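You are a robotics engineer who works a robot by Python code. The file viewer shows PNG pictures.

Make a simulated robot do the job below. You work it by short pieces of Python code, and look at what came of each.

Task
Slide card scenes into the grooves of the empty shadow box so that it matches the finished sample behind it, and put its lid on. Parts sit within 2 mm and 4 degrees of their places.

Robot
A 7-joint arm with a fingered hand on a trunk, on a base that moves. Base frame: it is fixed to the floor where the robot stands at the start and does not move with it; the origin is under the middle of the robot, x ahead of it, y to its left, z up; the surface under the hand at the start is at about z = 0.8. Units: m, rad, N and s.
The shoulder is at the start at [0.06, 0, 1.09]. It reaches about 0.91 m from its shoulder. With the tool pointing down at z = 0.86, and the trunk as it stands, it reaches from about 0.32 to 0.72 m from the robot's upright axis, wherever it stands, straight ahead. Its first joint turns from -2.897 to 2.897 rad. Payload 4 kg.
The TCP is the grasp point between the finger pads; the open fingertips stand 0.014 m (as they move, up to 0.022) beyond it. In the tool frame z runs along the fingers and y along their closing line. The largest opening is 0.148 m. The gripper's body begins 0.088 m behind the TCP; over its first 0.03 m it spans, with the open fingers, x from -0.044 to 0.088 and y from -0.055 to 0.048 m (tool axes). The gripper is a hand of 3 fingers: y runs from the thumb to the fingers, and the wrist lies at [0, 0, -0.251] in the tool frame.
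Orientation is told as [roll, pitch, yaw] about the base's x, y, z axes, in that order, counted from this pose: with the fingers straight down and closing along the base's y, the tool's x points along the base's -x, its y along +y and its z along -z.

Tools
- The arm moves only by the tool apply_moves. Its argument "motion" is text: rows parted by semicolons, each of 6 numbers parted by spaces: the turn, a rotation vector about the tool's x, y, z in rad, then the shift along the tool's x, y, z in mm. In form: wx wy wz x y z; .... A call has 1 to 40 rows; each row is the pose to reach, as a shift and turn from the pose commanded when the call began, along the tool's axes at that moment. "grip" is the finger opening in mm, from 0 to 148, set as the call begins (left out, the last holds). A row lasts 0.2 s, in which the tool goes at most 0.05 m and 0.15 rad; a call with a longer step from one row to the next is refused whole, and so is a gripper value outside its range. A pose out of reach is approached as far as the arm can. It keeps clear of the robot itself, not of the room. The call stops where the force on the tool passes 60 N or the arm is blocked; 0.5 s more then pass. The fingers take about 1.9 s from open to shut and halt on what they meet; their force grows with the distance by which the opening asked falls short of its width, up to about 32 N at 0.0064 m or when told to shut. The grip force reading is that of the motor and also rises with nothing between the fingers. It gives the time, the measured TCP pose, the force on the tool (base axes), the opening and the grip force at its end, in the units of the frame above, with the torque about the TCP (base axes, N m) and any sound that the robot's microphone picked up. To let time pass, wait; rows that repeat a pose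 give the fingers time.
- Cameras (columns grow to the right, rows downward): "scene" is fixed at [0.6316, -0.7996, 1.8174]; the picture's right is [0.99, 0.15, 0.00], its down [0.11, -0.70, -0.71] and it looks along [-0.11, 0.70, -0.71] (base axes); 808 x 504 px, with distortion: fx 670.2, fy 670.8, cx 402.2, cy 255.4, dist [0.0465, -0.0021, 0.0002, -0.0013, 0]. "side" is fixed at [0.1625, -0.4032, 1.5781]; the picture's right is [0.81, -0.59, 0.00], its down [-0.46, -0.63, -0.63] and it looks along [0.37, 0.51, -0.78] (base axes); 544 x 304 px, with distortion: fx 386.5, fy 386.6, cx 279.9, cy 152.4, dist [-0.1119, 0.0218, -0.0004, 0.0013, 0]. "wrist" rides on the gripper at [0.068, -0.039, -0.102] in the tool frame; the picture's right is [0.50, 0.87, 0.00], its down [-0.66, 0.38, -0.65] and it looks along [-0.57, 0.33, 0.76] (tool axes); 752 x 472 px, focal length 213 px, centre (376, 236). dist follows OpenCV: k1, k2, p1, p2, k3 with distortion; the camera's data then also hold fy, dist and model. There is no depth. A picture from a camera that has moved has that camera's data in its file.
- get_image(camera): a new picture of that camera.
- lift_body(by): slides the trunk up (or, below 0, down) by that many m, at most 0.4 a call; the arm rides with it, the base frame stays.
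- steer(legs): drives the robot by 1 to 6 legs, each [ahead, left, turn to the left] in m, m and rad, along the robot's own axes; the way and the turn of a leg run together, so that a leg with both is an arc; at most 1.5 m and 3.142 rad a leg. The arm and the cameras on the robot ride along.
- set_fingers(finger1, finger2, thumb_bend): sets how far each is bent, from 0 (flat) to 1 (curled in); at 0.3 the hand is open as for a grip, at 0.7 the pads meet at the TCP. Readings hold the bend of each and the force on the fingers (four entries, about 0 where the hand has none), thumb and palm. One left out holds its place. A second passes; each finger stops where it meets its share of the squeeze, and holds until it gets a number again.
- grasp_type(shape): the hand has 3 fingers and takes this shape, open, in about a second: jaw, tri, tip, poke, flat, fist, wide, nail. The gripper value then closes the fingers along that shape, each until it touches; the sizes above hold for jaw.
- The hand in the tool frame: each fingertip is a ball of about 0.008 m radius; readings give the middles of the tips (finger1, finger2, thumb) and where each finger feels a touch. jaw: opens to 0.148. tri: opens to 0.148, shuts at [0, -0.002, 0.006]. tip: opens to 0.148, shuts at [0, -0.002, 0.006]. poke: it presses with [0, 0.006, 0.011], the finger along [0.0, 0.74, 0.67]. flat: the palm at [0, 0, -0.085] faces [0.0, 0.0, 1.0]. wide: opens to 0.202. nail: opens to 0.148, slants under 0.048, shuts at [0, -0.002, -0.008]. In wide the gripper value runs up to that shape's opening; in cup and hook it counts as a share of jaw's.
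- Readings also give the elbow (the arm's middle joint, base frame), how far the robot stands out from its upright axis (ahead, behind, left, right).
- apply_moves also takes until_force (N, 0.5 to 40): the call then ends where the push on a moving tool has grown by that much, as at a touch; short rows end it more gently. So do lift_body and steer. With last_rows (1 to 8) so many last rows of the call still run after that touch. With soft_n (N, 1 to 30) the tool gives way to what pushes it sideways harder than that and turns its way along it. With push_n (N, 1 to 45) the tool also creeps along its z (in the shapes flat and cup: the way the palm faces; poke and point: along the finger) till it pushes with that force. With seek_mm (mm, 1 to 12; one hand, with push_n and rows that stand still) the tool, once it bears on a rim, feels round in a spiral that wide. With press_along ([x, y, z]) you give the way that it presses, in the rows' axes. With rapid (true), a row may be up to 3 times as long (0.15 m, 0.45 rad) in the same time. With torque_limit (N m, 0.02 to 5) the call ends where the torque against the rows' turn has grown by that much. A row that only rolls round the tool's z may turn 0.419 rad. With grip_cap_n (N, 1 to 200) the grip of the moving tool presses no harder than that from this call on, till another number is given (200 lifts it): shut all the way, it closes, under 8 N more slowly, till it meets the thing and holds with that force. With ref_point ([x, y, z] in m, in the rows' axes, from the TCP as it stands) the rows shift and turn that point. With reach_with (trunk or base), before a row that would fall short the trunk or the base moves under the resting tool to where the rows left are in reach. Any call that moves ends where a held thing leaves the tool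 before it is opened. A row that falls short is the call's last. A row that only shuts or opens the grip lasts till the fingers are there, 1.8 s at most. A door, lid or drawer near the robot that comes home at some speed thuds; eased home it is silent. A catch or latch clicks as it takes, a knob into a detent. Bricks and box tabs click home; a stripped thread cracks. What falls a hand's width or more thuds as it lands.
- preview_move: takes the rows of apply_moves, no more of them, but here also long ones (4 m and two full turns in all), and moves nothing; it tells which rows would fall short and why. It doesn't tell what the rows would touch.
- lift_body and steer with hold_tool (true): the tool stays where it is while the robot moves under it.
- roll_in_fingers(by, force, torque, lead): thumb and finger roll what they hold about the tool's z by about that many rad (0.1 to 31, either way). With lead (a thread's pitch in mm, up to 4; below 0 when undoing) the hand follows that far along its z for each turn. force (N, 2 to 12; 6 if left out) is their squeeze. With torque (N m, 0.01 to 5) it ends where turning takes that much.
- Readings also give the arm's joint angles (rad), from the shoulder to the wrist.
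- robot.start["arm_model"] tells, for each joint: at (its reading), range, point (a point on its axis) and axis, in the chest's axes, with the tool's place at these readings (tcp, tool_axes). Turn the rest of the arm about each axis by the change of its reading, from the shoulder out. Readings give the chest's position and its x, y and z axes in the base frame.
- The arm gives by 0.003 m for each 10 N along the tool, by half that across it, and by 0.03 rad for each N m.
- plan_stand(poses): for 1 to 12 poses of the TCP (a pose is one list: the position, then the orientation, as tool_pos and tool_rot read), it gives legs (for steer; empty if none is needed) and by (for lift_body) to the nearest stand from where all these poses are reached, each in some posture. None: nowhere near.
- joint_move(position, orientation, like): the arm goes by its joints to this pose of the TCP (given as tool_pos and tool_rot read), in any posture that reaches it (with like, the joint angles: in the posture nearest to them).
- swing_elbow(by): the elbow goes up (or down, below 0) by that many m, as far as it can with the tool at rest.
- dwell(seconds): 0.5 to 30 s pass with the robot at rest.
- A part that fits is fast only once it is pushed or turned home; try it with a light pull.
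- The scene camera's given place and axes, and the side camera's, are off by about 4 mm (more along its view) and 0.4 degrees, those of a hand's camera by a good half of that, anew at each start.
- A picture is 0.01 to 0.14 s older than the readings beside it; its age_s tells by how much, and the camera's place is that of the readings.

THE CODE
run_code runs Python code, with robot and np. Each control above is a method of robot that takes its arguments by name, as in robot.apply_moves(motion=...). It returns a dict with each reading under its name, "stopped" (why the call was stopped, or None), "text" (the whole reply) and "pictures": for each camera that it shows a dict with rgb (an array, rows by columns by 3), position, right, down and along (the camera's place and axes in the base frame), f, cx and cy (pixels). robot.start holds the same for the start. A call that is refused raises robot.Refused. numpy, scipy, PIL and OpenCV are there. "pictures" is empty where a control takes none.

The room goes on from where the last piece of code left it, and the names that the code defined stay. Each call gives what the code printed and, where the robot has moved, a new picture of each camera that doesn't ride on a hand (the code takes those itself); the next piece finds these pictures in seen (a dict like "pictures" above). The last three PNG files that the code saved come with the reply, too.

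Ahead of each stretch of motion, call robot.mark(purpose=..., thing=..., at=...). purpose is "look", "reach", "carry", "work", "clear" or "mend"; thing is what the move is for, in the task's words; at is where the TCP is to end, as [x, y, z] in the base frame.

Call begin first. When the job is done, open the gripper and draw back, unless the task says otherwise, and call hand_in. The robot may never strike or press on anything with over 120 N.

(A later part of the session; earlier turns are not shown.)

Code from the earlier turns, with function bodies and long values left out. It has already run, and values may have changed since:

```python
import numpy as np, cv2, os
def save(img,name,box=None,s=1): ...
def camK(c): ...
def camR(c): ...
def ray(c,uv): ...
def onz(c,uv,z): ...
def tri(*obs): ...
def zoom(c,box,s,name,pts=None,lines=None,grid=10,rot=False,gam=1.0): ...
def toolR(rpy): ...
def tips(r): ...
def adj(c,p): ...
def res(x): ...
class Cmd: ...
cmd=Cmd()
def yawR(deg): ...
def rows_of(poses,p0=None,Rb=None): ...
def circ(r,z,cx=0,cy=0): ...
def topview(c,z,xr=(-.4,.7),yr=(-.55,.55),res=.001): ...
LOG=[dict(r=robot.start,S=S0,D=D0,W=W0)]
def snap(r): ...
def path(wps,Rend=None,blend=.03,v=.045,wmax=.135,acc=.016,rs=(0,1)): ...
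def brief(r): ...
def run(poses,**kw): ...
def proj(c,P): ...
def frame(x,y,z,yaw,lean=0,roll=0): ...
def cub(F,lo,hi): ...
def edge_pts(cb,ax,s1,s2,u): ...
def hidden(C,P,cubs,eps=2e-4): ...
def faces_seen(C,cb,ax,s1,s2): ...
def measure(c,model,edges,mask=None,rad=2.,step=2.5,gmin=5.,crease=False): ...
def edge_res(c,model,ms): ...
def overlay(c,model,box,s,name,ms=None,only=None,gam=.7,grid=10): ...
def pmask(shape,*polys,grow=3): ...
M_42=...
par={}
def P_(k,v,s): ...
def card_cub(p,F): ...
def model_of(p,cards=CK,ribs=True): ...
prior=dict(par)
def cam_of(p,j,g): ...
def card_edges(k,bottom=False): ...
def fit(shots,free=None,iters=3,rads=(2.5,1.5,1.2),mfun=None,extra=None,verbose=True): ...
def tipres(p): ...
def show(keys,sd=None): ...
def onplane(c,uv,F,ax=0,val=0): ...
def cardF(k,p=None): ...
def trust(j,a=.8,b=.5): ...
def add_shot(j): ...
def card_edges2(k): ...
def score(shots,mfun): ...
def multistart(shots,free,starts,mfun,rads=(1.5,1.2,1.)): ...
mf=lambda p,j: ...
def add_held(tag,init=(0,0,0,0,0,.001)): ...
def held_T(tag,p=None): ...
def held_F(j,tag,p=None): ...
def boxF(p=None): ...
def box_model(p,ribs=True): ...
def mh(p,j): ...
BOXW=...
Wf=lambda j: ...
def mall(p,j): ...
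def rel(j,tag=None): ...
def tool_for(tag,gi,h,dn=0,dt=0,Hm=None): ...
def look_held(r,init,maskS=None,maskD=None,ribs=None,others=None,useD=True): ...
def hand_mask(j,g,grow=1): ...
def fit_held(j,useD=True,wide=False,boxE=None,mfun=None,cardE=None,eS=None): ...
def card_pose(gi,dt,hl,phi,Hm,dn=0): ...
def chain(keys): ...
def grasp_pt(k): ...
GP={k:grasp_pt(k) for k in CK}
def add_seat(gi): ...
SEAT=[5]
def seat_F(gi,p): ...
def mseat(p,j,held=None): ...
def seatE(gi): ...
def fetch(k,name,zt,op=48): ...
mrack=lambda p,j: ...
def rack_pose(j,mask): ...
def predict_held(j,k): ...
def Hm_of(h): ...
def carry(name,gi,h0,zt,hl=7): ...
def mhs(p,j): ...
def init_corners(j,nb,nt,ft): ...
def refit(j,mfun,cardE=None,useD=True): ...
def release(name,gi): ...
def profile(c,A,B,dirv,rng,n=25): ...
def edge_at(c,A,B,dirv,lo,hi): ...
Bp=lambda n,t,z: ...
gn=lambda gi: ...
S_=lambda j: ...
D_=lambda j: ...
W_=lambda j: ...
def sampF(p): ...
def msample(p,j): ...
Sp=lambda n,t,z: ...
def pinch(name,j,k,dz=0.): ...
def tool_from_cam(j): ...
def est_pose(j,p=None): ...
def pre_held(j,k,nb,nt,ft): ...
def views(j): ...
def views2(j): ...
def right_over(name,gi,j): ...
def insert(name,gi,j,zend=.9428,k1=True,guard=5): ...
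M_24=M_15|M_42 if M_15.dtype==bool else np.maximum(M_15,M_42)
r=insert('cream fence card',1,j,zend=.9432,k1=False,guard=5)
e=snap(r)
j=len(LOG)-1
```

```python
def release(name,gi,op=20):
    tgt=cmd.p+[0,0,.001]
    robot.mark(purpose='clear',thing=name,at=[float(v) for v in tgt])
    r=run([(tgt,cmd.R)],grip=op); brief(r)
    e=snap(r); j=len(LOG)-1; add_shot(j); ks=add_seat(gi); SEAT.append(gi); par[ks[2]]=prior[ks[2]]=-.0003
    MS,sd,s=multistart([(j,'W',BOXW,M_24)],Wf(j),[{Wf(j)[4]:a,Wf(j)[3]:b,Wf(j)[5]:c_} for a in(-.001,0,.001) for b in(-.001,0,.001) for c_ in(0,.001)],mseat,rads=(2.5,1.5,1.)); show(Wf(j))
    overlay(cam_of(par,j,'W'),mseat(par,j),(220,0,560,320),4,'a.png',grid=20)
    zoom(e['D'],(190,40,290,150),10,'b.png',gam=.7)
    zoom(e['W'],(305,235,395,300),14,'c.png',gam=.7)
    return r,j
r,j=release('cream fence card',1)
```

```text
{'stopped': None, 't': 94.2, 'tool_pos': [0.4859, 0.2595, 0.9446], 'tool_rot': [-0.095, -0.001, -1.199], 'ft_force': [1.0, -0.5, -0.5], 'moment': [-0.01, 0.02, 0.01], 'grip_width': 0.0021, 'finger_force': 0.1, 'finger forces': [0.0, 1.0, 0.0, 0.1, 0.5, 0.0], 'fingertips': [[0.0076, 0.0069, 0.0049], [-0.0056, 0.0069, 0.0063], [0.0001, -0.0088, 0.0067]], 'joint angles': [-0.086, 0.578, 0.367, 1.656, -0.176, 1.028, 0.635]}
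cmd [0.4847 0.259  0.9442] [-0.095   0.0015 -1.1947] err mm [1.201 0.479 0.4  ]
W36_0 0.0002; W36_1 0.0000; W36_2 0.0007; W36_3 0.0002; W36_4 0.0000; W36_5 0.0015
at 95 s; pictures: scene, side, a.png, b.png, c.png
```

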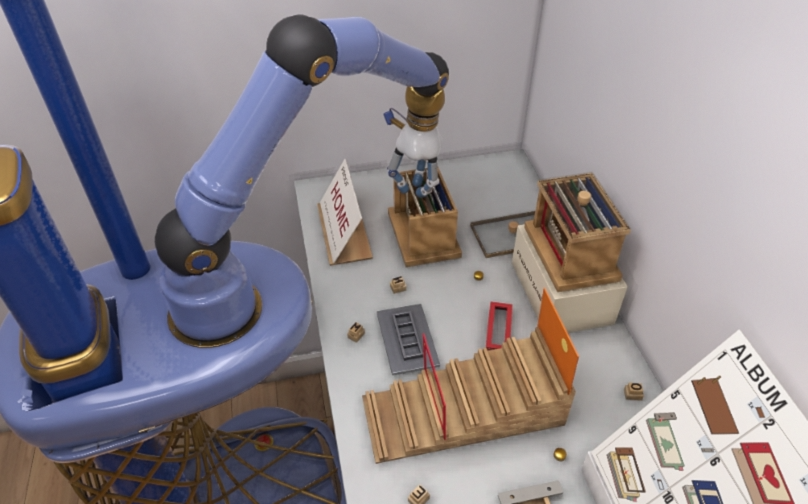

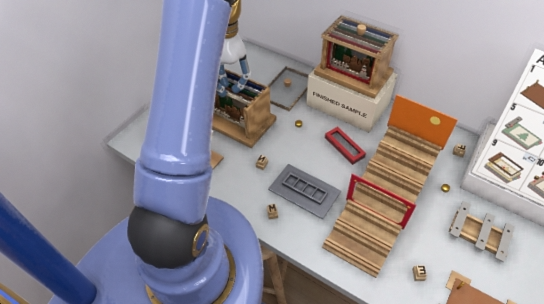

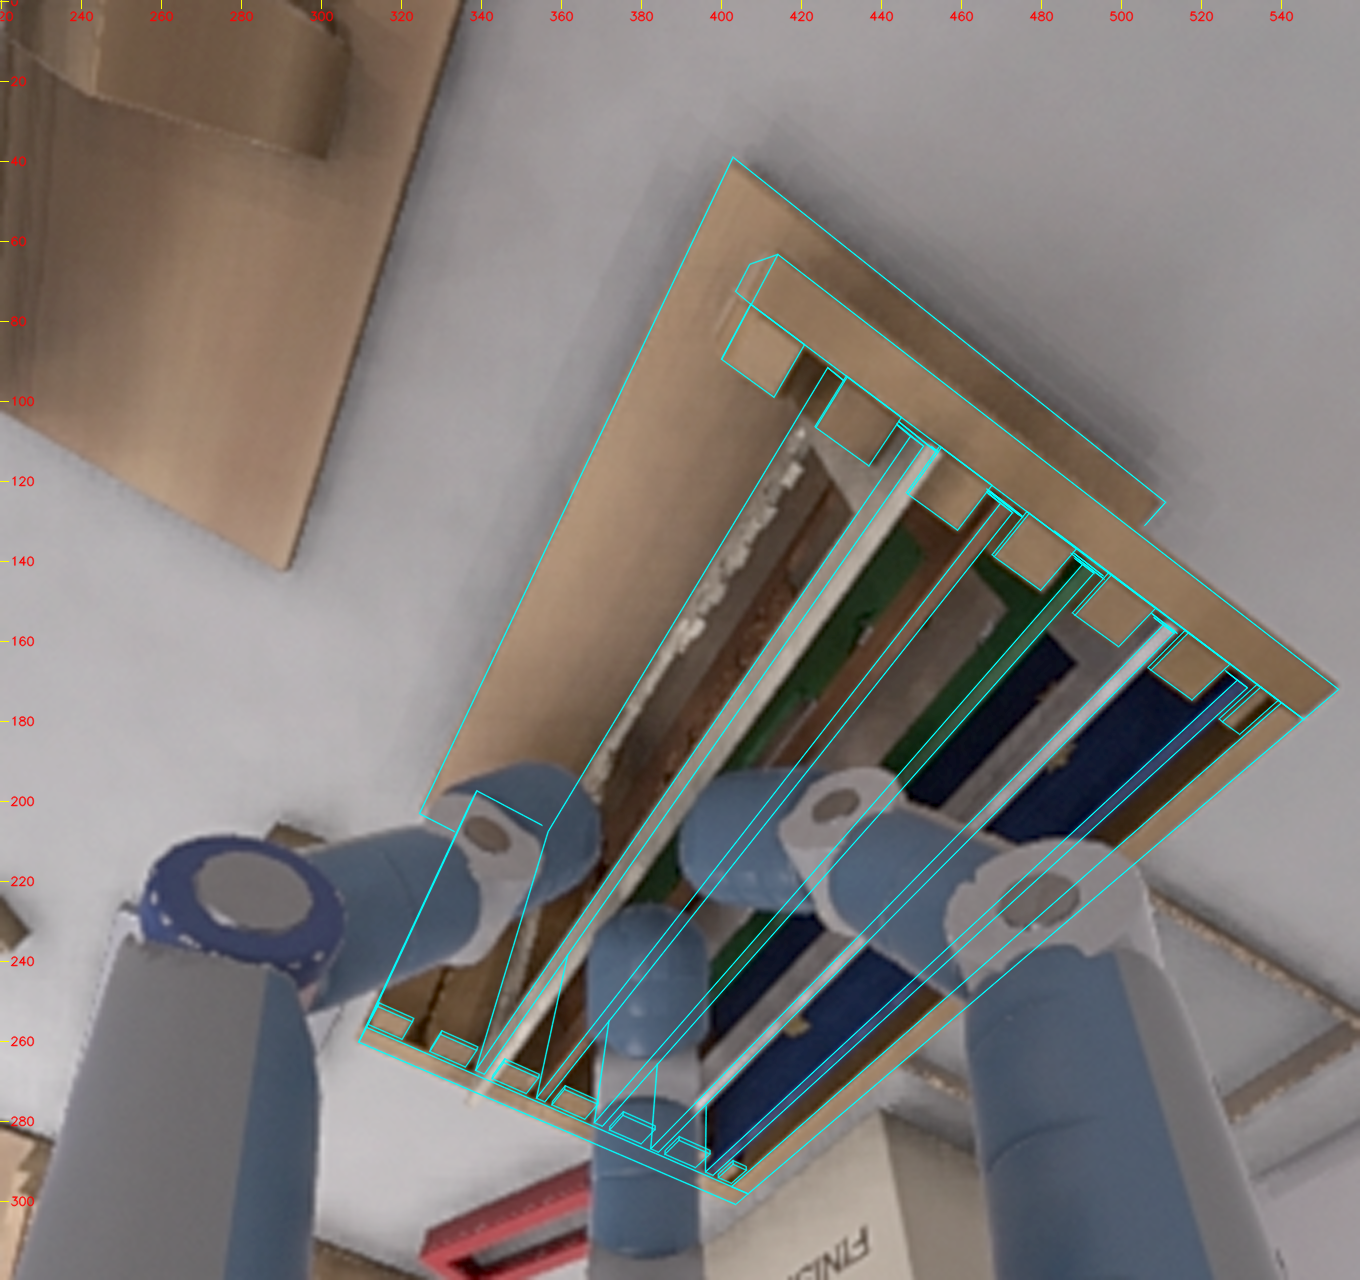

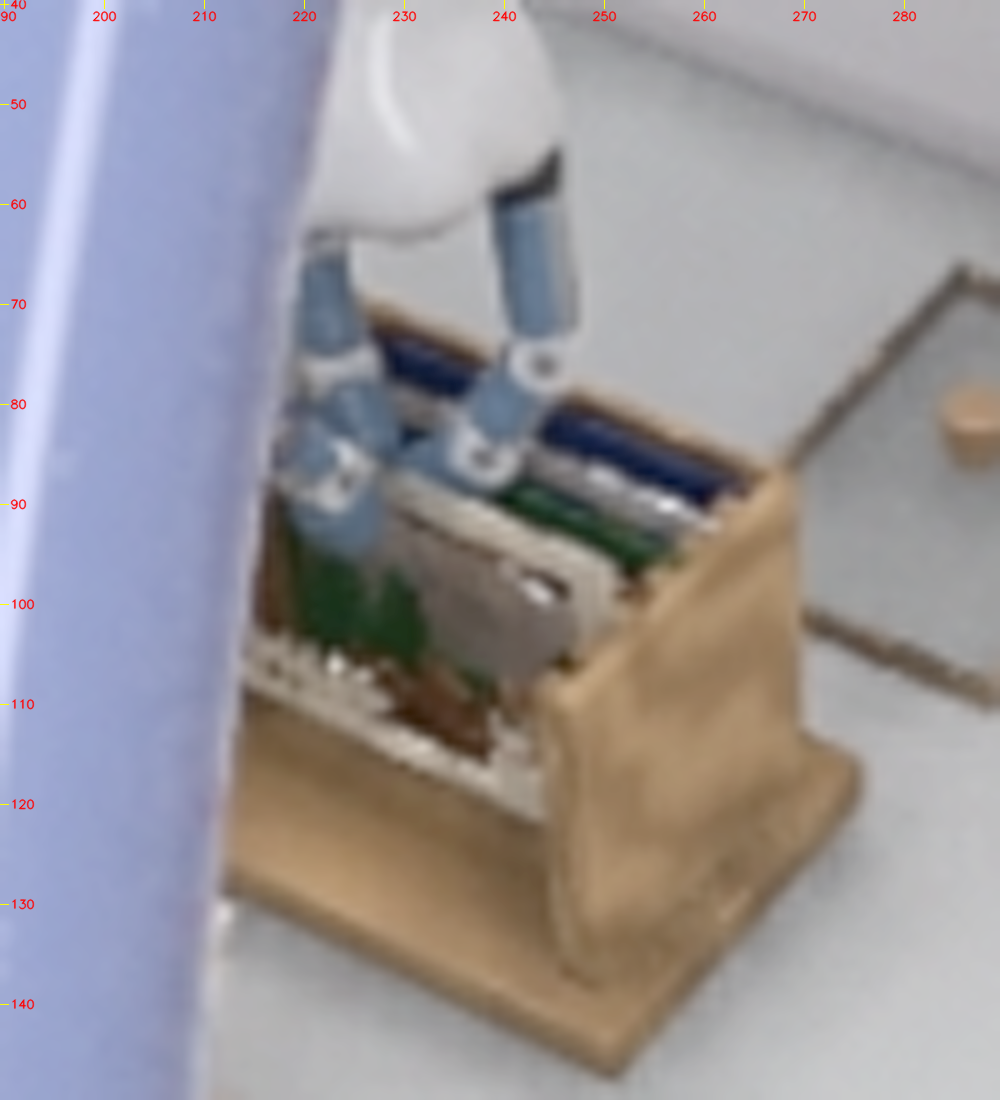

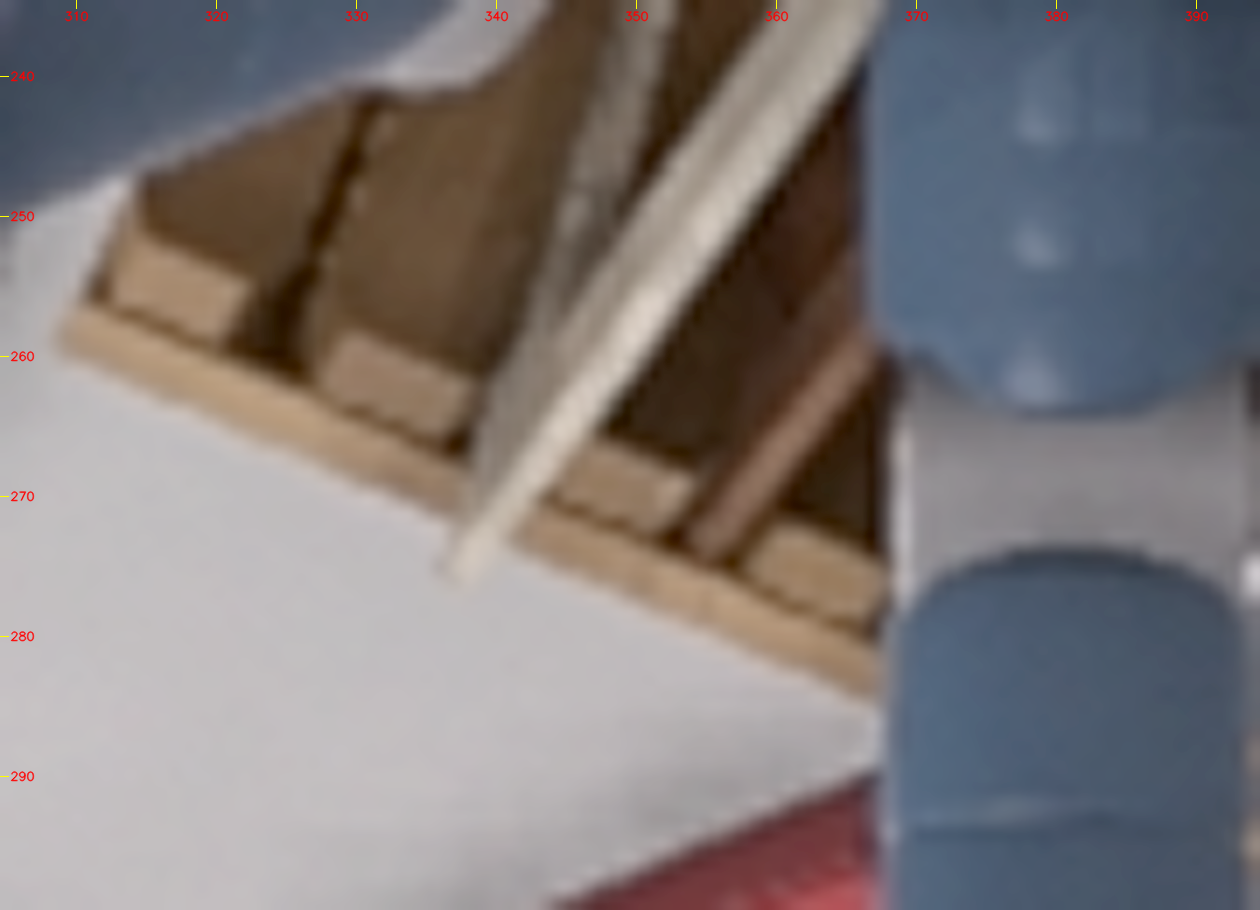

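```python
e=snap(r); j=len(LOG)-1; add_shot(j)
MS,sd,s=multistart([(j,'W',BOXW,M_24)],Wf(j),[{Wf(j)[4]:a,Wf(j)[3]:b,Wf(j)[5]:c_} for a in(-.001,0,.001) for b in(-.001,0,.001) for c_ in(0,.001)],mseat,rads=(2.5,1.5,1.)); show(Wf(j))
overlay(cam_of(par,j,'W'),mseat(par,j),(220,0,560,320),4,'a.png',grid=20)
zoom(e['D'],(190,40,290,150),10,'b.png',gam=.7)
zoom(e['W'],(305,235,395,300),14,'c.png',gam=.7)
```

```text
W37_0 0.0001; W37_1 0.0000; W37_2 0.0007; W37_3 0.0002; W37_4 0.0000; W37_5 0.0016
at 95 s; pictures: a.png, b.png, c.png
```

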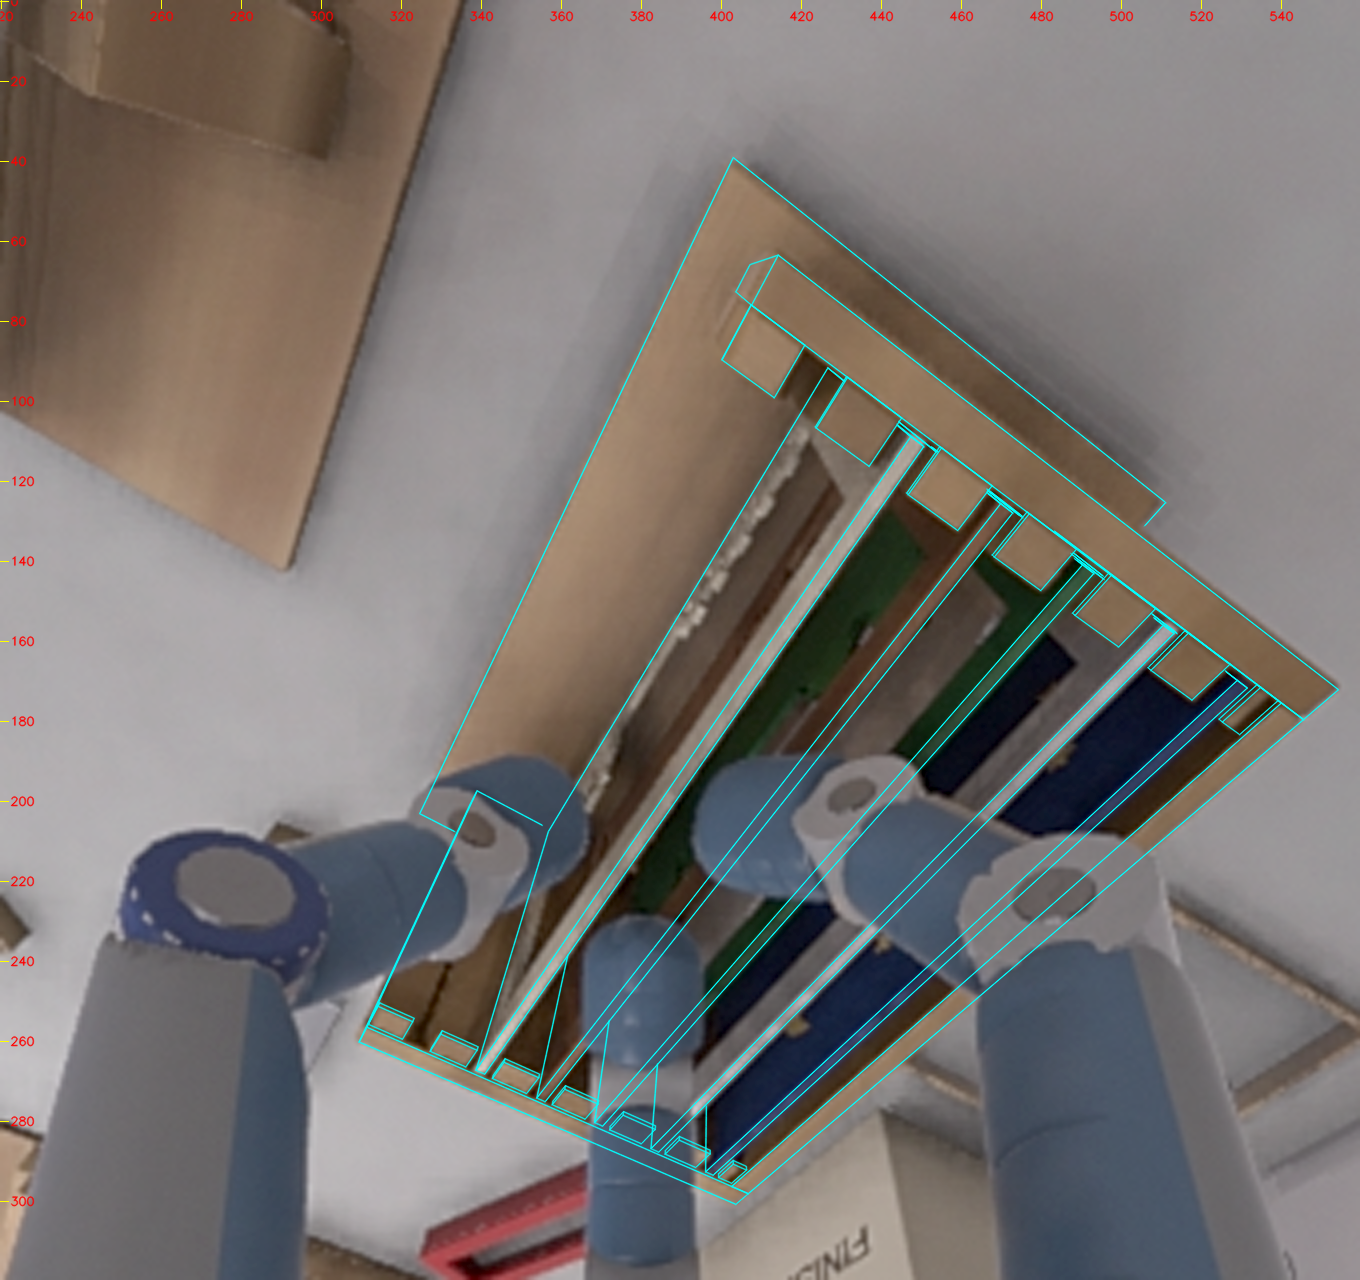

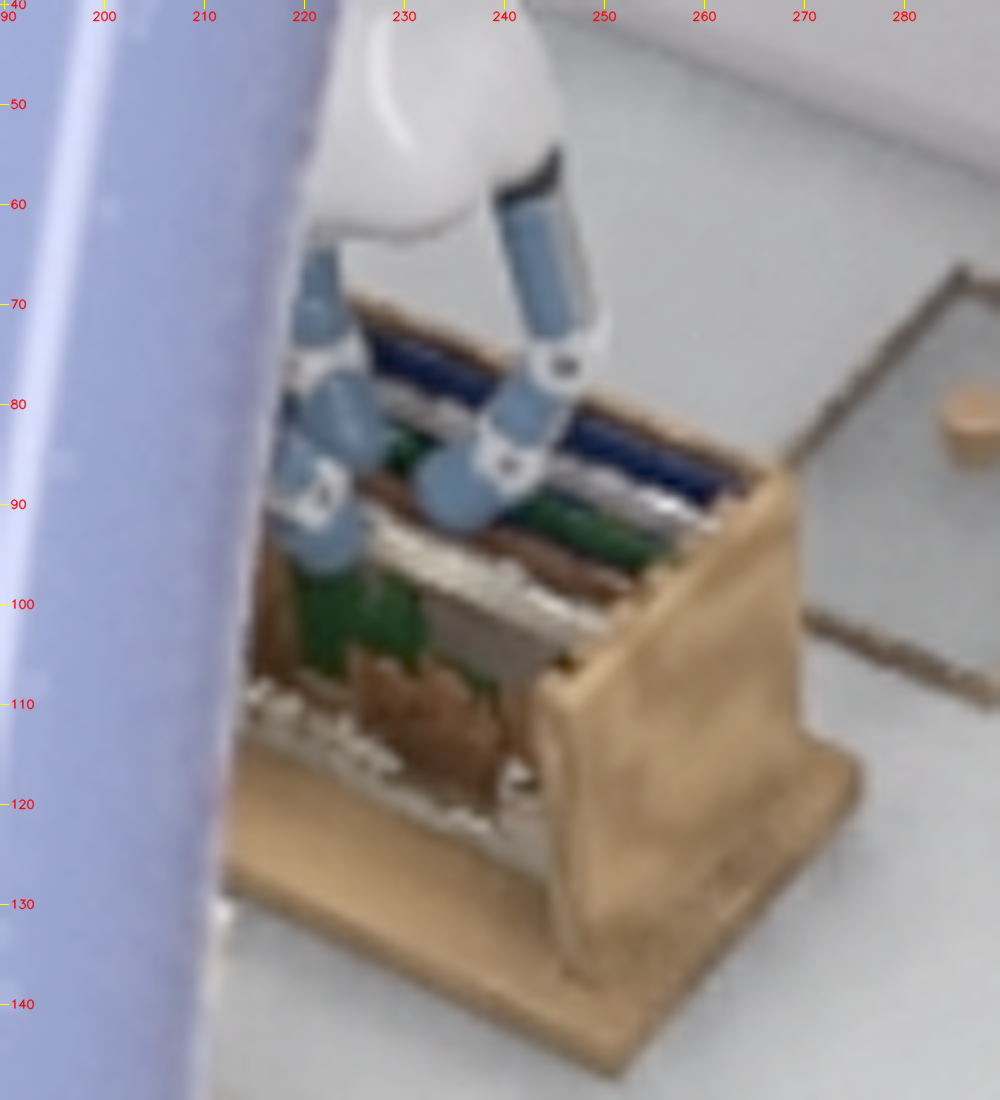

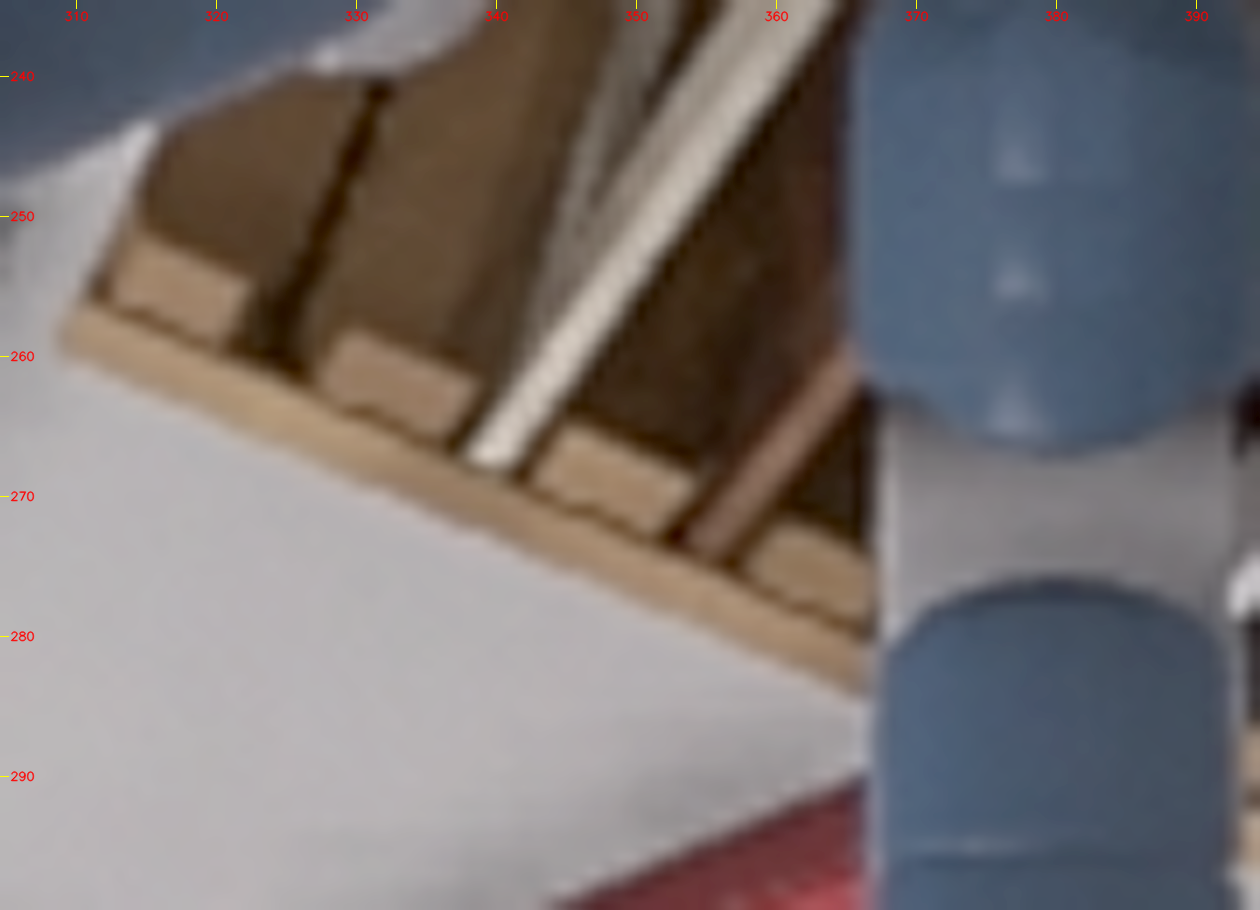

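```python
trust(j,.5,.3)
r=fetch('r','red frame card',.995,46)
e=snap(r); j=len(LOG)-1; add_shot(j); rest='ro'
rack_pose(j,M_42); print('est-GP',(est_pose(j)[0]-GP['r'])*1000)
overlay(cam_of(par,j,'W'),mrack(par,j),(220,0,520,330),4,'a.png',grid=20)
zoom(e['S'],(380,280,510,460),7,'b.png',gam=.8)
```

```text
{'stopped': None, 't': 98.0, 'tool_pos': [0.5813, -0.1794, 0.9401], 'tool_rot': [-0.04, 0.002, -1.204], 'ft_force': [0.6, 0.6, 0.5], 'moment': [0.02, -0.01, -0.02], 'grip_width': 0.046, 'finger_force': 0.0, 'finger forces': [0.0, 0.0, 0.0, 0.0, 0.0, 0.0], 'fingertips': [[0.0269, 0.0163, 0.0055], [-0.0268, 0.0152, 0.0056], [-0.0006, -0.0311, 0.0069]], 'joint angles': [0.763, 0.367, 0.093, 1.977, -0.073, 0.836, -0.487]}
cmd [ 0.5825 -0.1786  0.9413] [-0.036   0.     -1.2059] err mm [-1.1615 -0.7813 -1.206 ]
W38_0 -0.0013; W38_1 0.0026; W38_2 0.0022; W38_3 -0.0003; W38_4 0.0017; W38_5 0.0001
est-cmd mm [ 0.0612 -0.1433 -0.3282] n 0.005998402553277538 rot [-0.0025  0.0051  0.0035]
est-GP [ 0.0612 -0.1433 -0.3282]
at 98 s; pictures: scene, side, a.png, b.png
```

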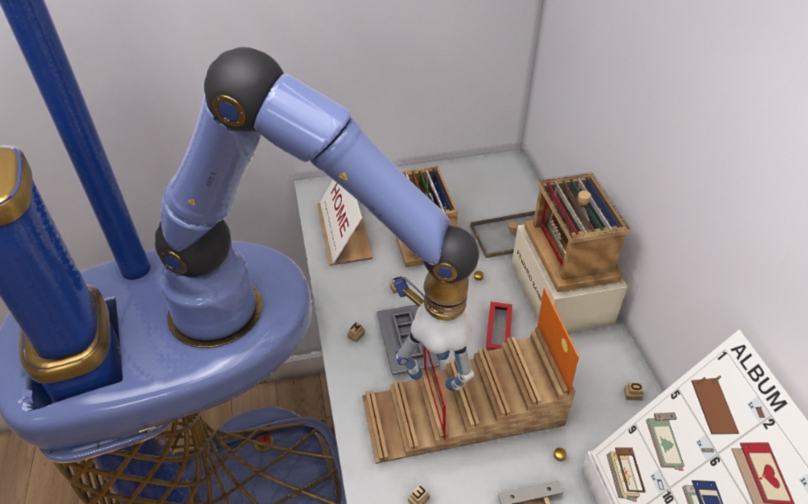

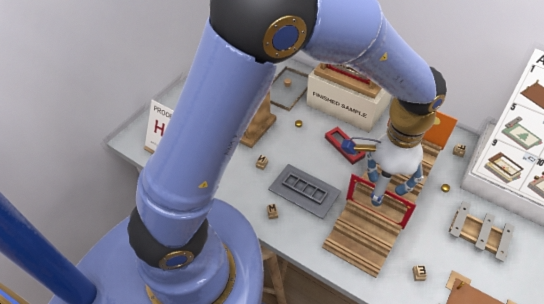

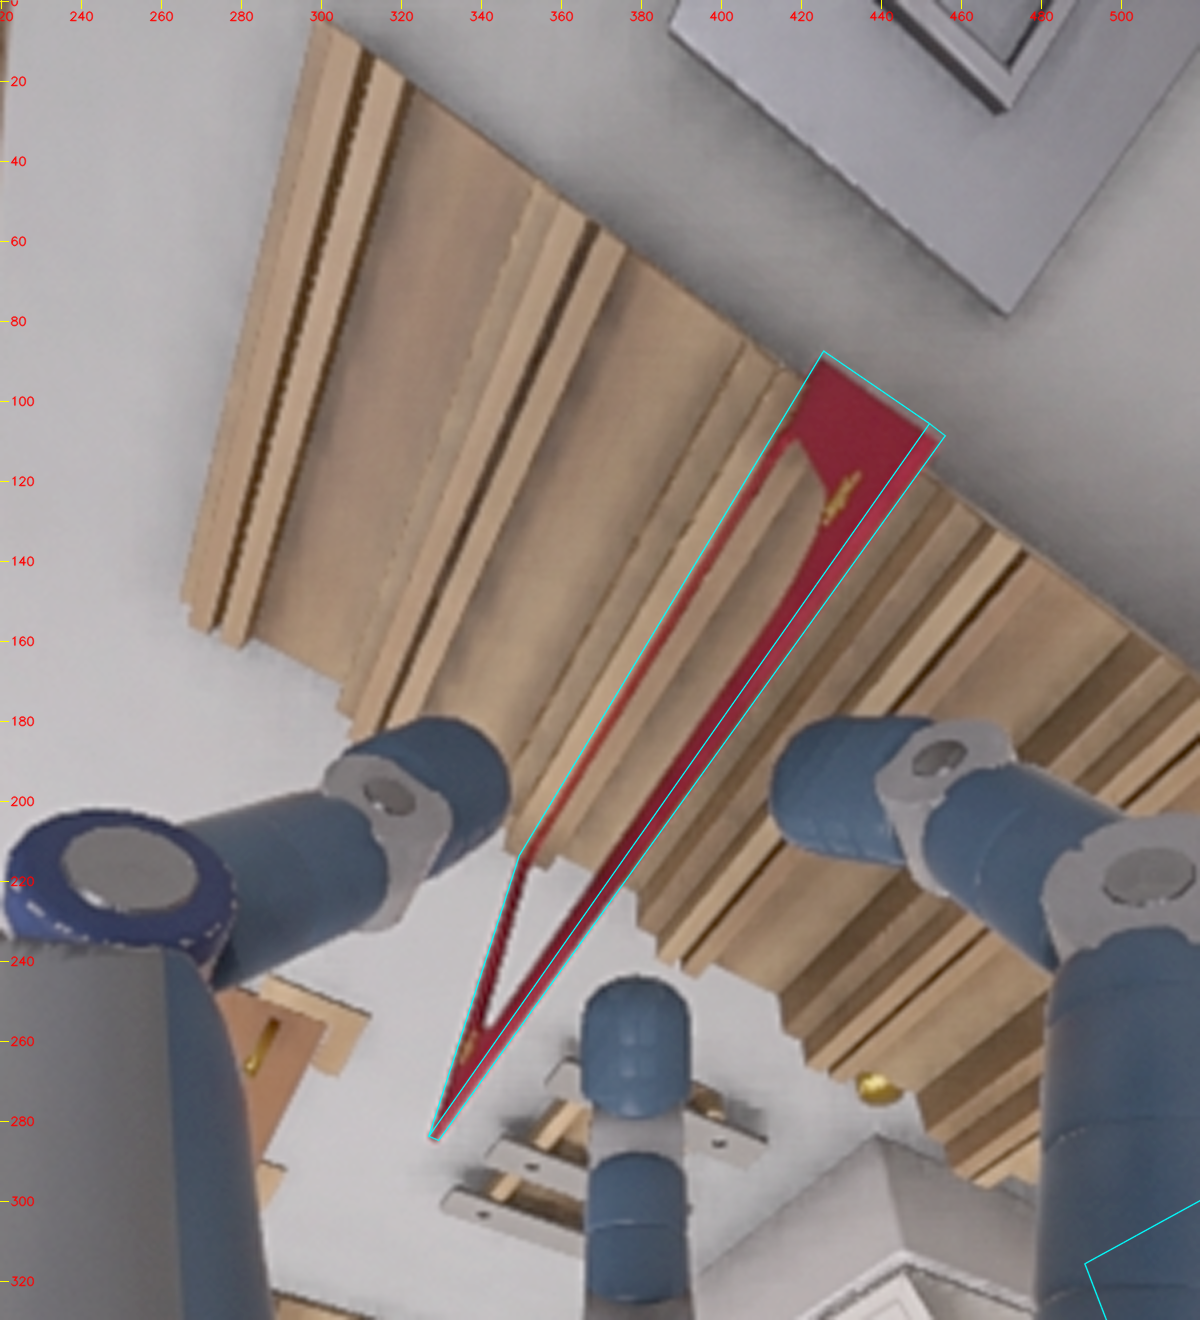

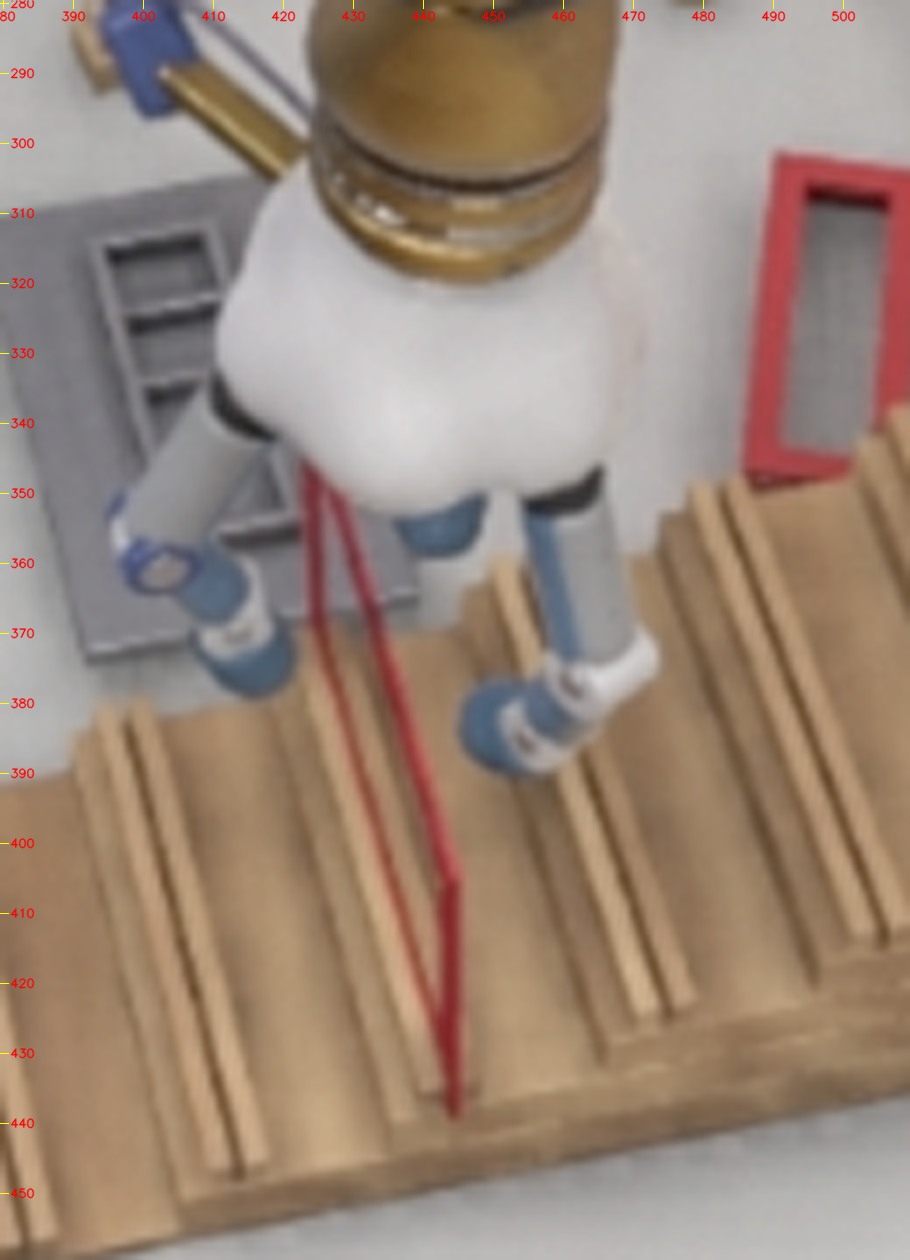

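```python
r,j=pinch('red frame card',j,'r',0.)
for i in range(6): par['W%d_%d'%(j,i)]=0.
print(est_pose(j)[0]-cmd.p)
zoom(LOG[j]['W'],(310,70,490,300),6,'a.png',gam=.8)
```

```text
{'stopped': None, 't': 100.7, 'tool_pos': [0.5812, -0.1792, 0.9404], 'tool_rot': [-0.039, -0.002, -1.207], 'ft_force': [-0.2, -0.2, 0.4], 'moment': [0.01, 0.01, 0.01], 'grip_width': 0.0017, 'finger_force': 12.0, 'finger forces': [10.0, 10.1, 0.1, 0.0, 12.1, 0.0], 'fingertips': [[0.006, 0.0045, 0.0044], [-0.0063, 0.0051, 0.0053], [0.0003, -0.0085, 0.0065]], 'joint angles': [0.761, 0.365, 0.093, 1.977, -0.073, 0.834, -0.485]}
cmd [ 0.5825 -0.1787  0.9411] [-0.0377 -0.0001 -1.2049] err mm [-1.2921 -0.5096 -0.7419]
[[0.0031, -0.0003, 0.0065], [-0.0042, 0.001, 0.0048], [-0.0004, -0.0041, 0.0047]]
[ 0.0002 -0.0016  0.0001]
at 101 s; pictures: scene, side, a.png
```

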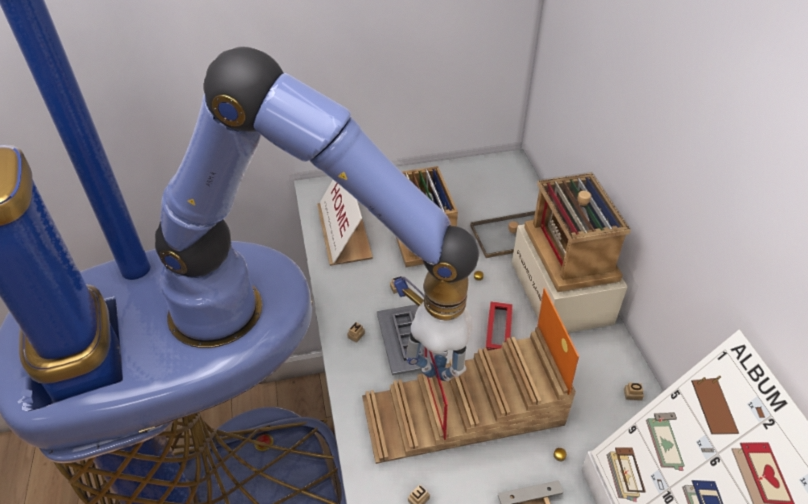

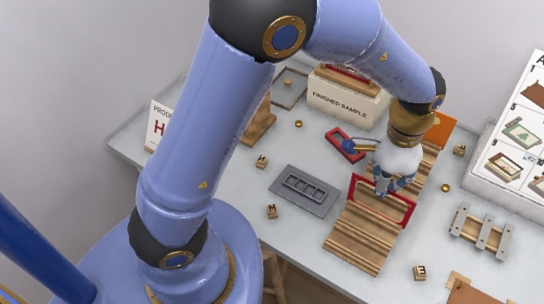

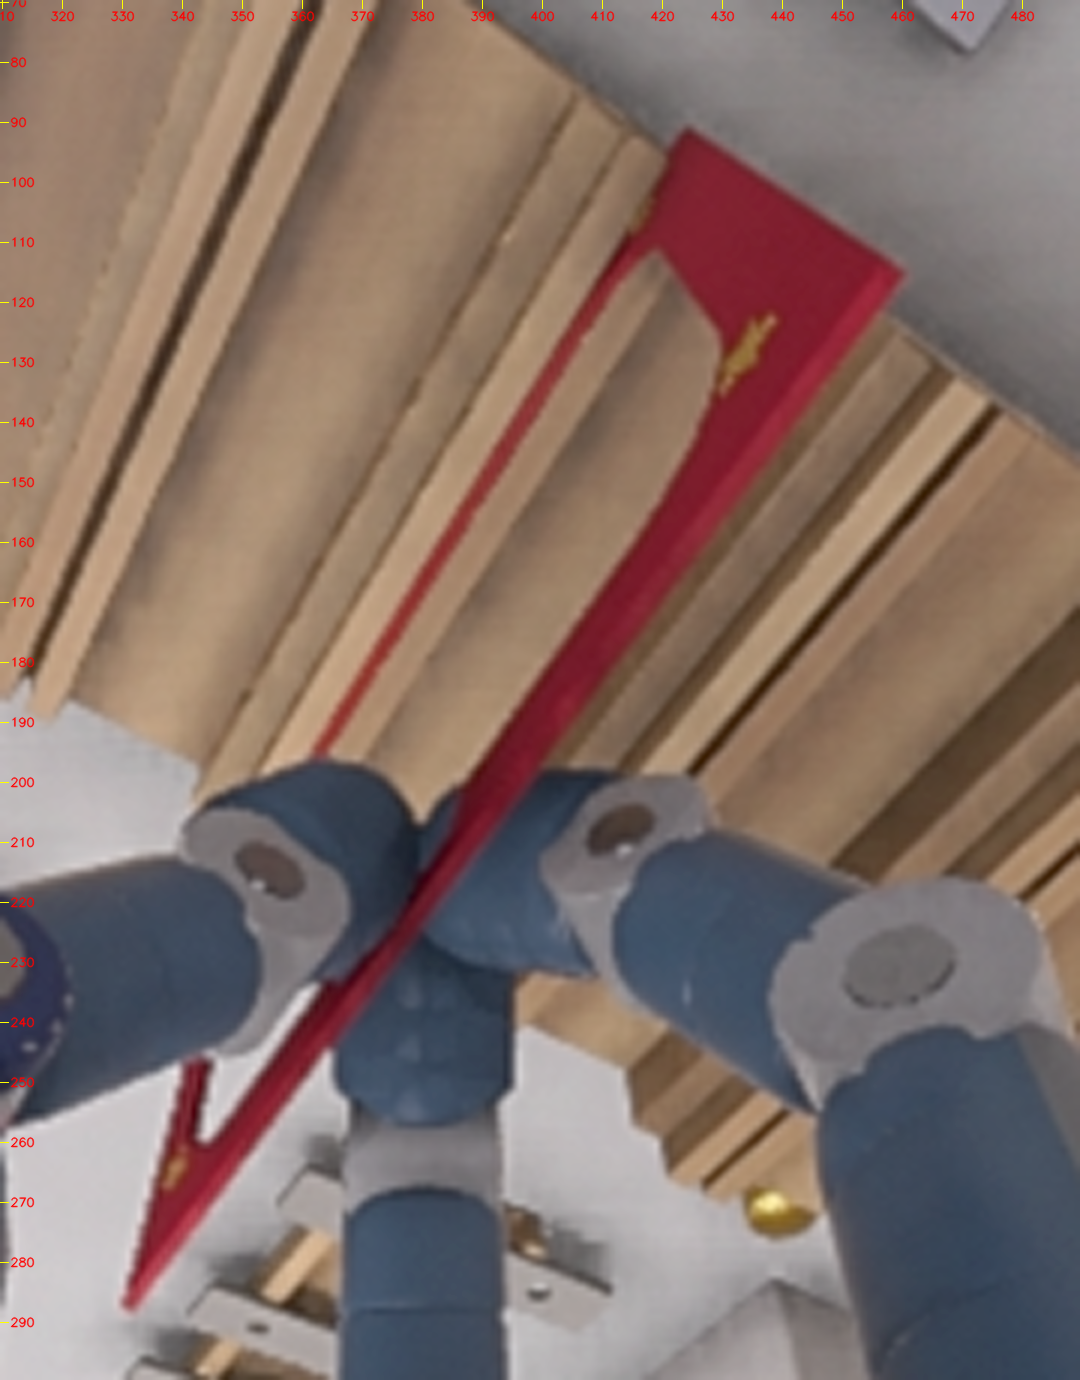

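```python
h0=pre_held(j,'r',(424,90.7),(460.7,115),(331,287.8)); h0[0]=-.06; h0[1]=-.008; h0[2]=.006; print(np.round(h0,4))
r=carry('red frame card',0,h0,1.075); j,fr=look_held(r,h0); views(j)
```

```text
corner fit [-0.0539 -0.0139  0.0044 -0.0006 -0.0018 -0.0006] [ 0.2 -0.3 -0.1  0.2  0.1 -0.1 -0.4 -1.5  0.  -0.8 -0.6 -0.5]
[-0.06   -0.008   0.006  -0.0006 -0.0016 -0.0006]
{'stopped': None, 't': 104.5, 'tool_pos': [0.4704, 0.2575, 1.0345], 'tool_rot': [-0.061, -0.053, -1.187], 'ft_force': [0.1, -0.3, 0.2], 'moment': [0.01, 0.0, -0.01], 'grip_width': 0.0023, 'finger_force': 11.9, 'finger forces': [0.0, 0.0, 0.0, 0.1, 11.4, 0.0], 'fingertips': [[0.0052, 0.0037, 0.0041], [-0.0056, 0.0036, 0.0056], [0.0003, -0.0085, 0.0065]], 'joint angles': [-0.03, 0.454, 0.51, 1.578, -0.236, 1.253, 0.712]}
cmd [0.4708 0.2563 1.0367] [-0.0603 -0.0518 -1.1851] err mm [-0.4276  1.1558 -2.1926]
[None, None, [0.0004, -0.0035, 0.0047]]
at 104 s; pictures: scene, side, a.png, b.png, c.png
```

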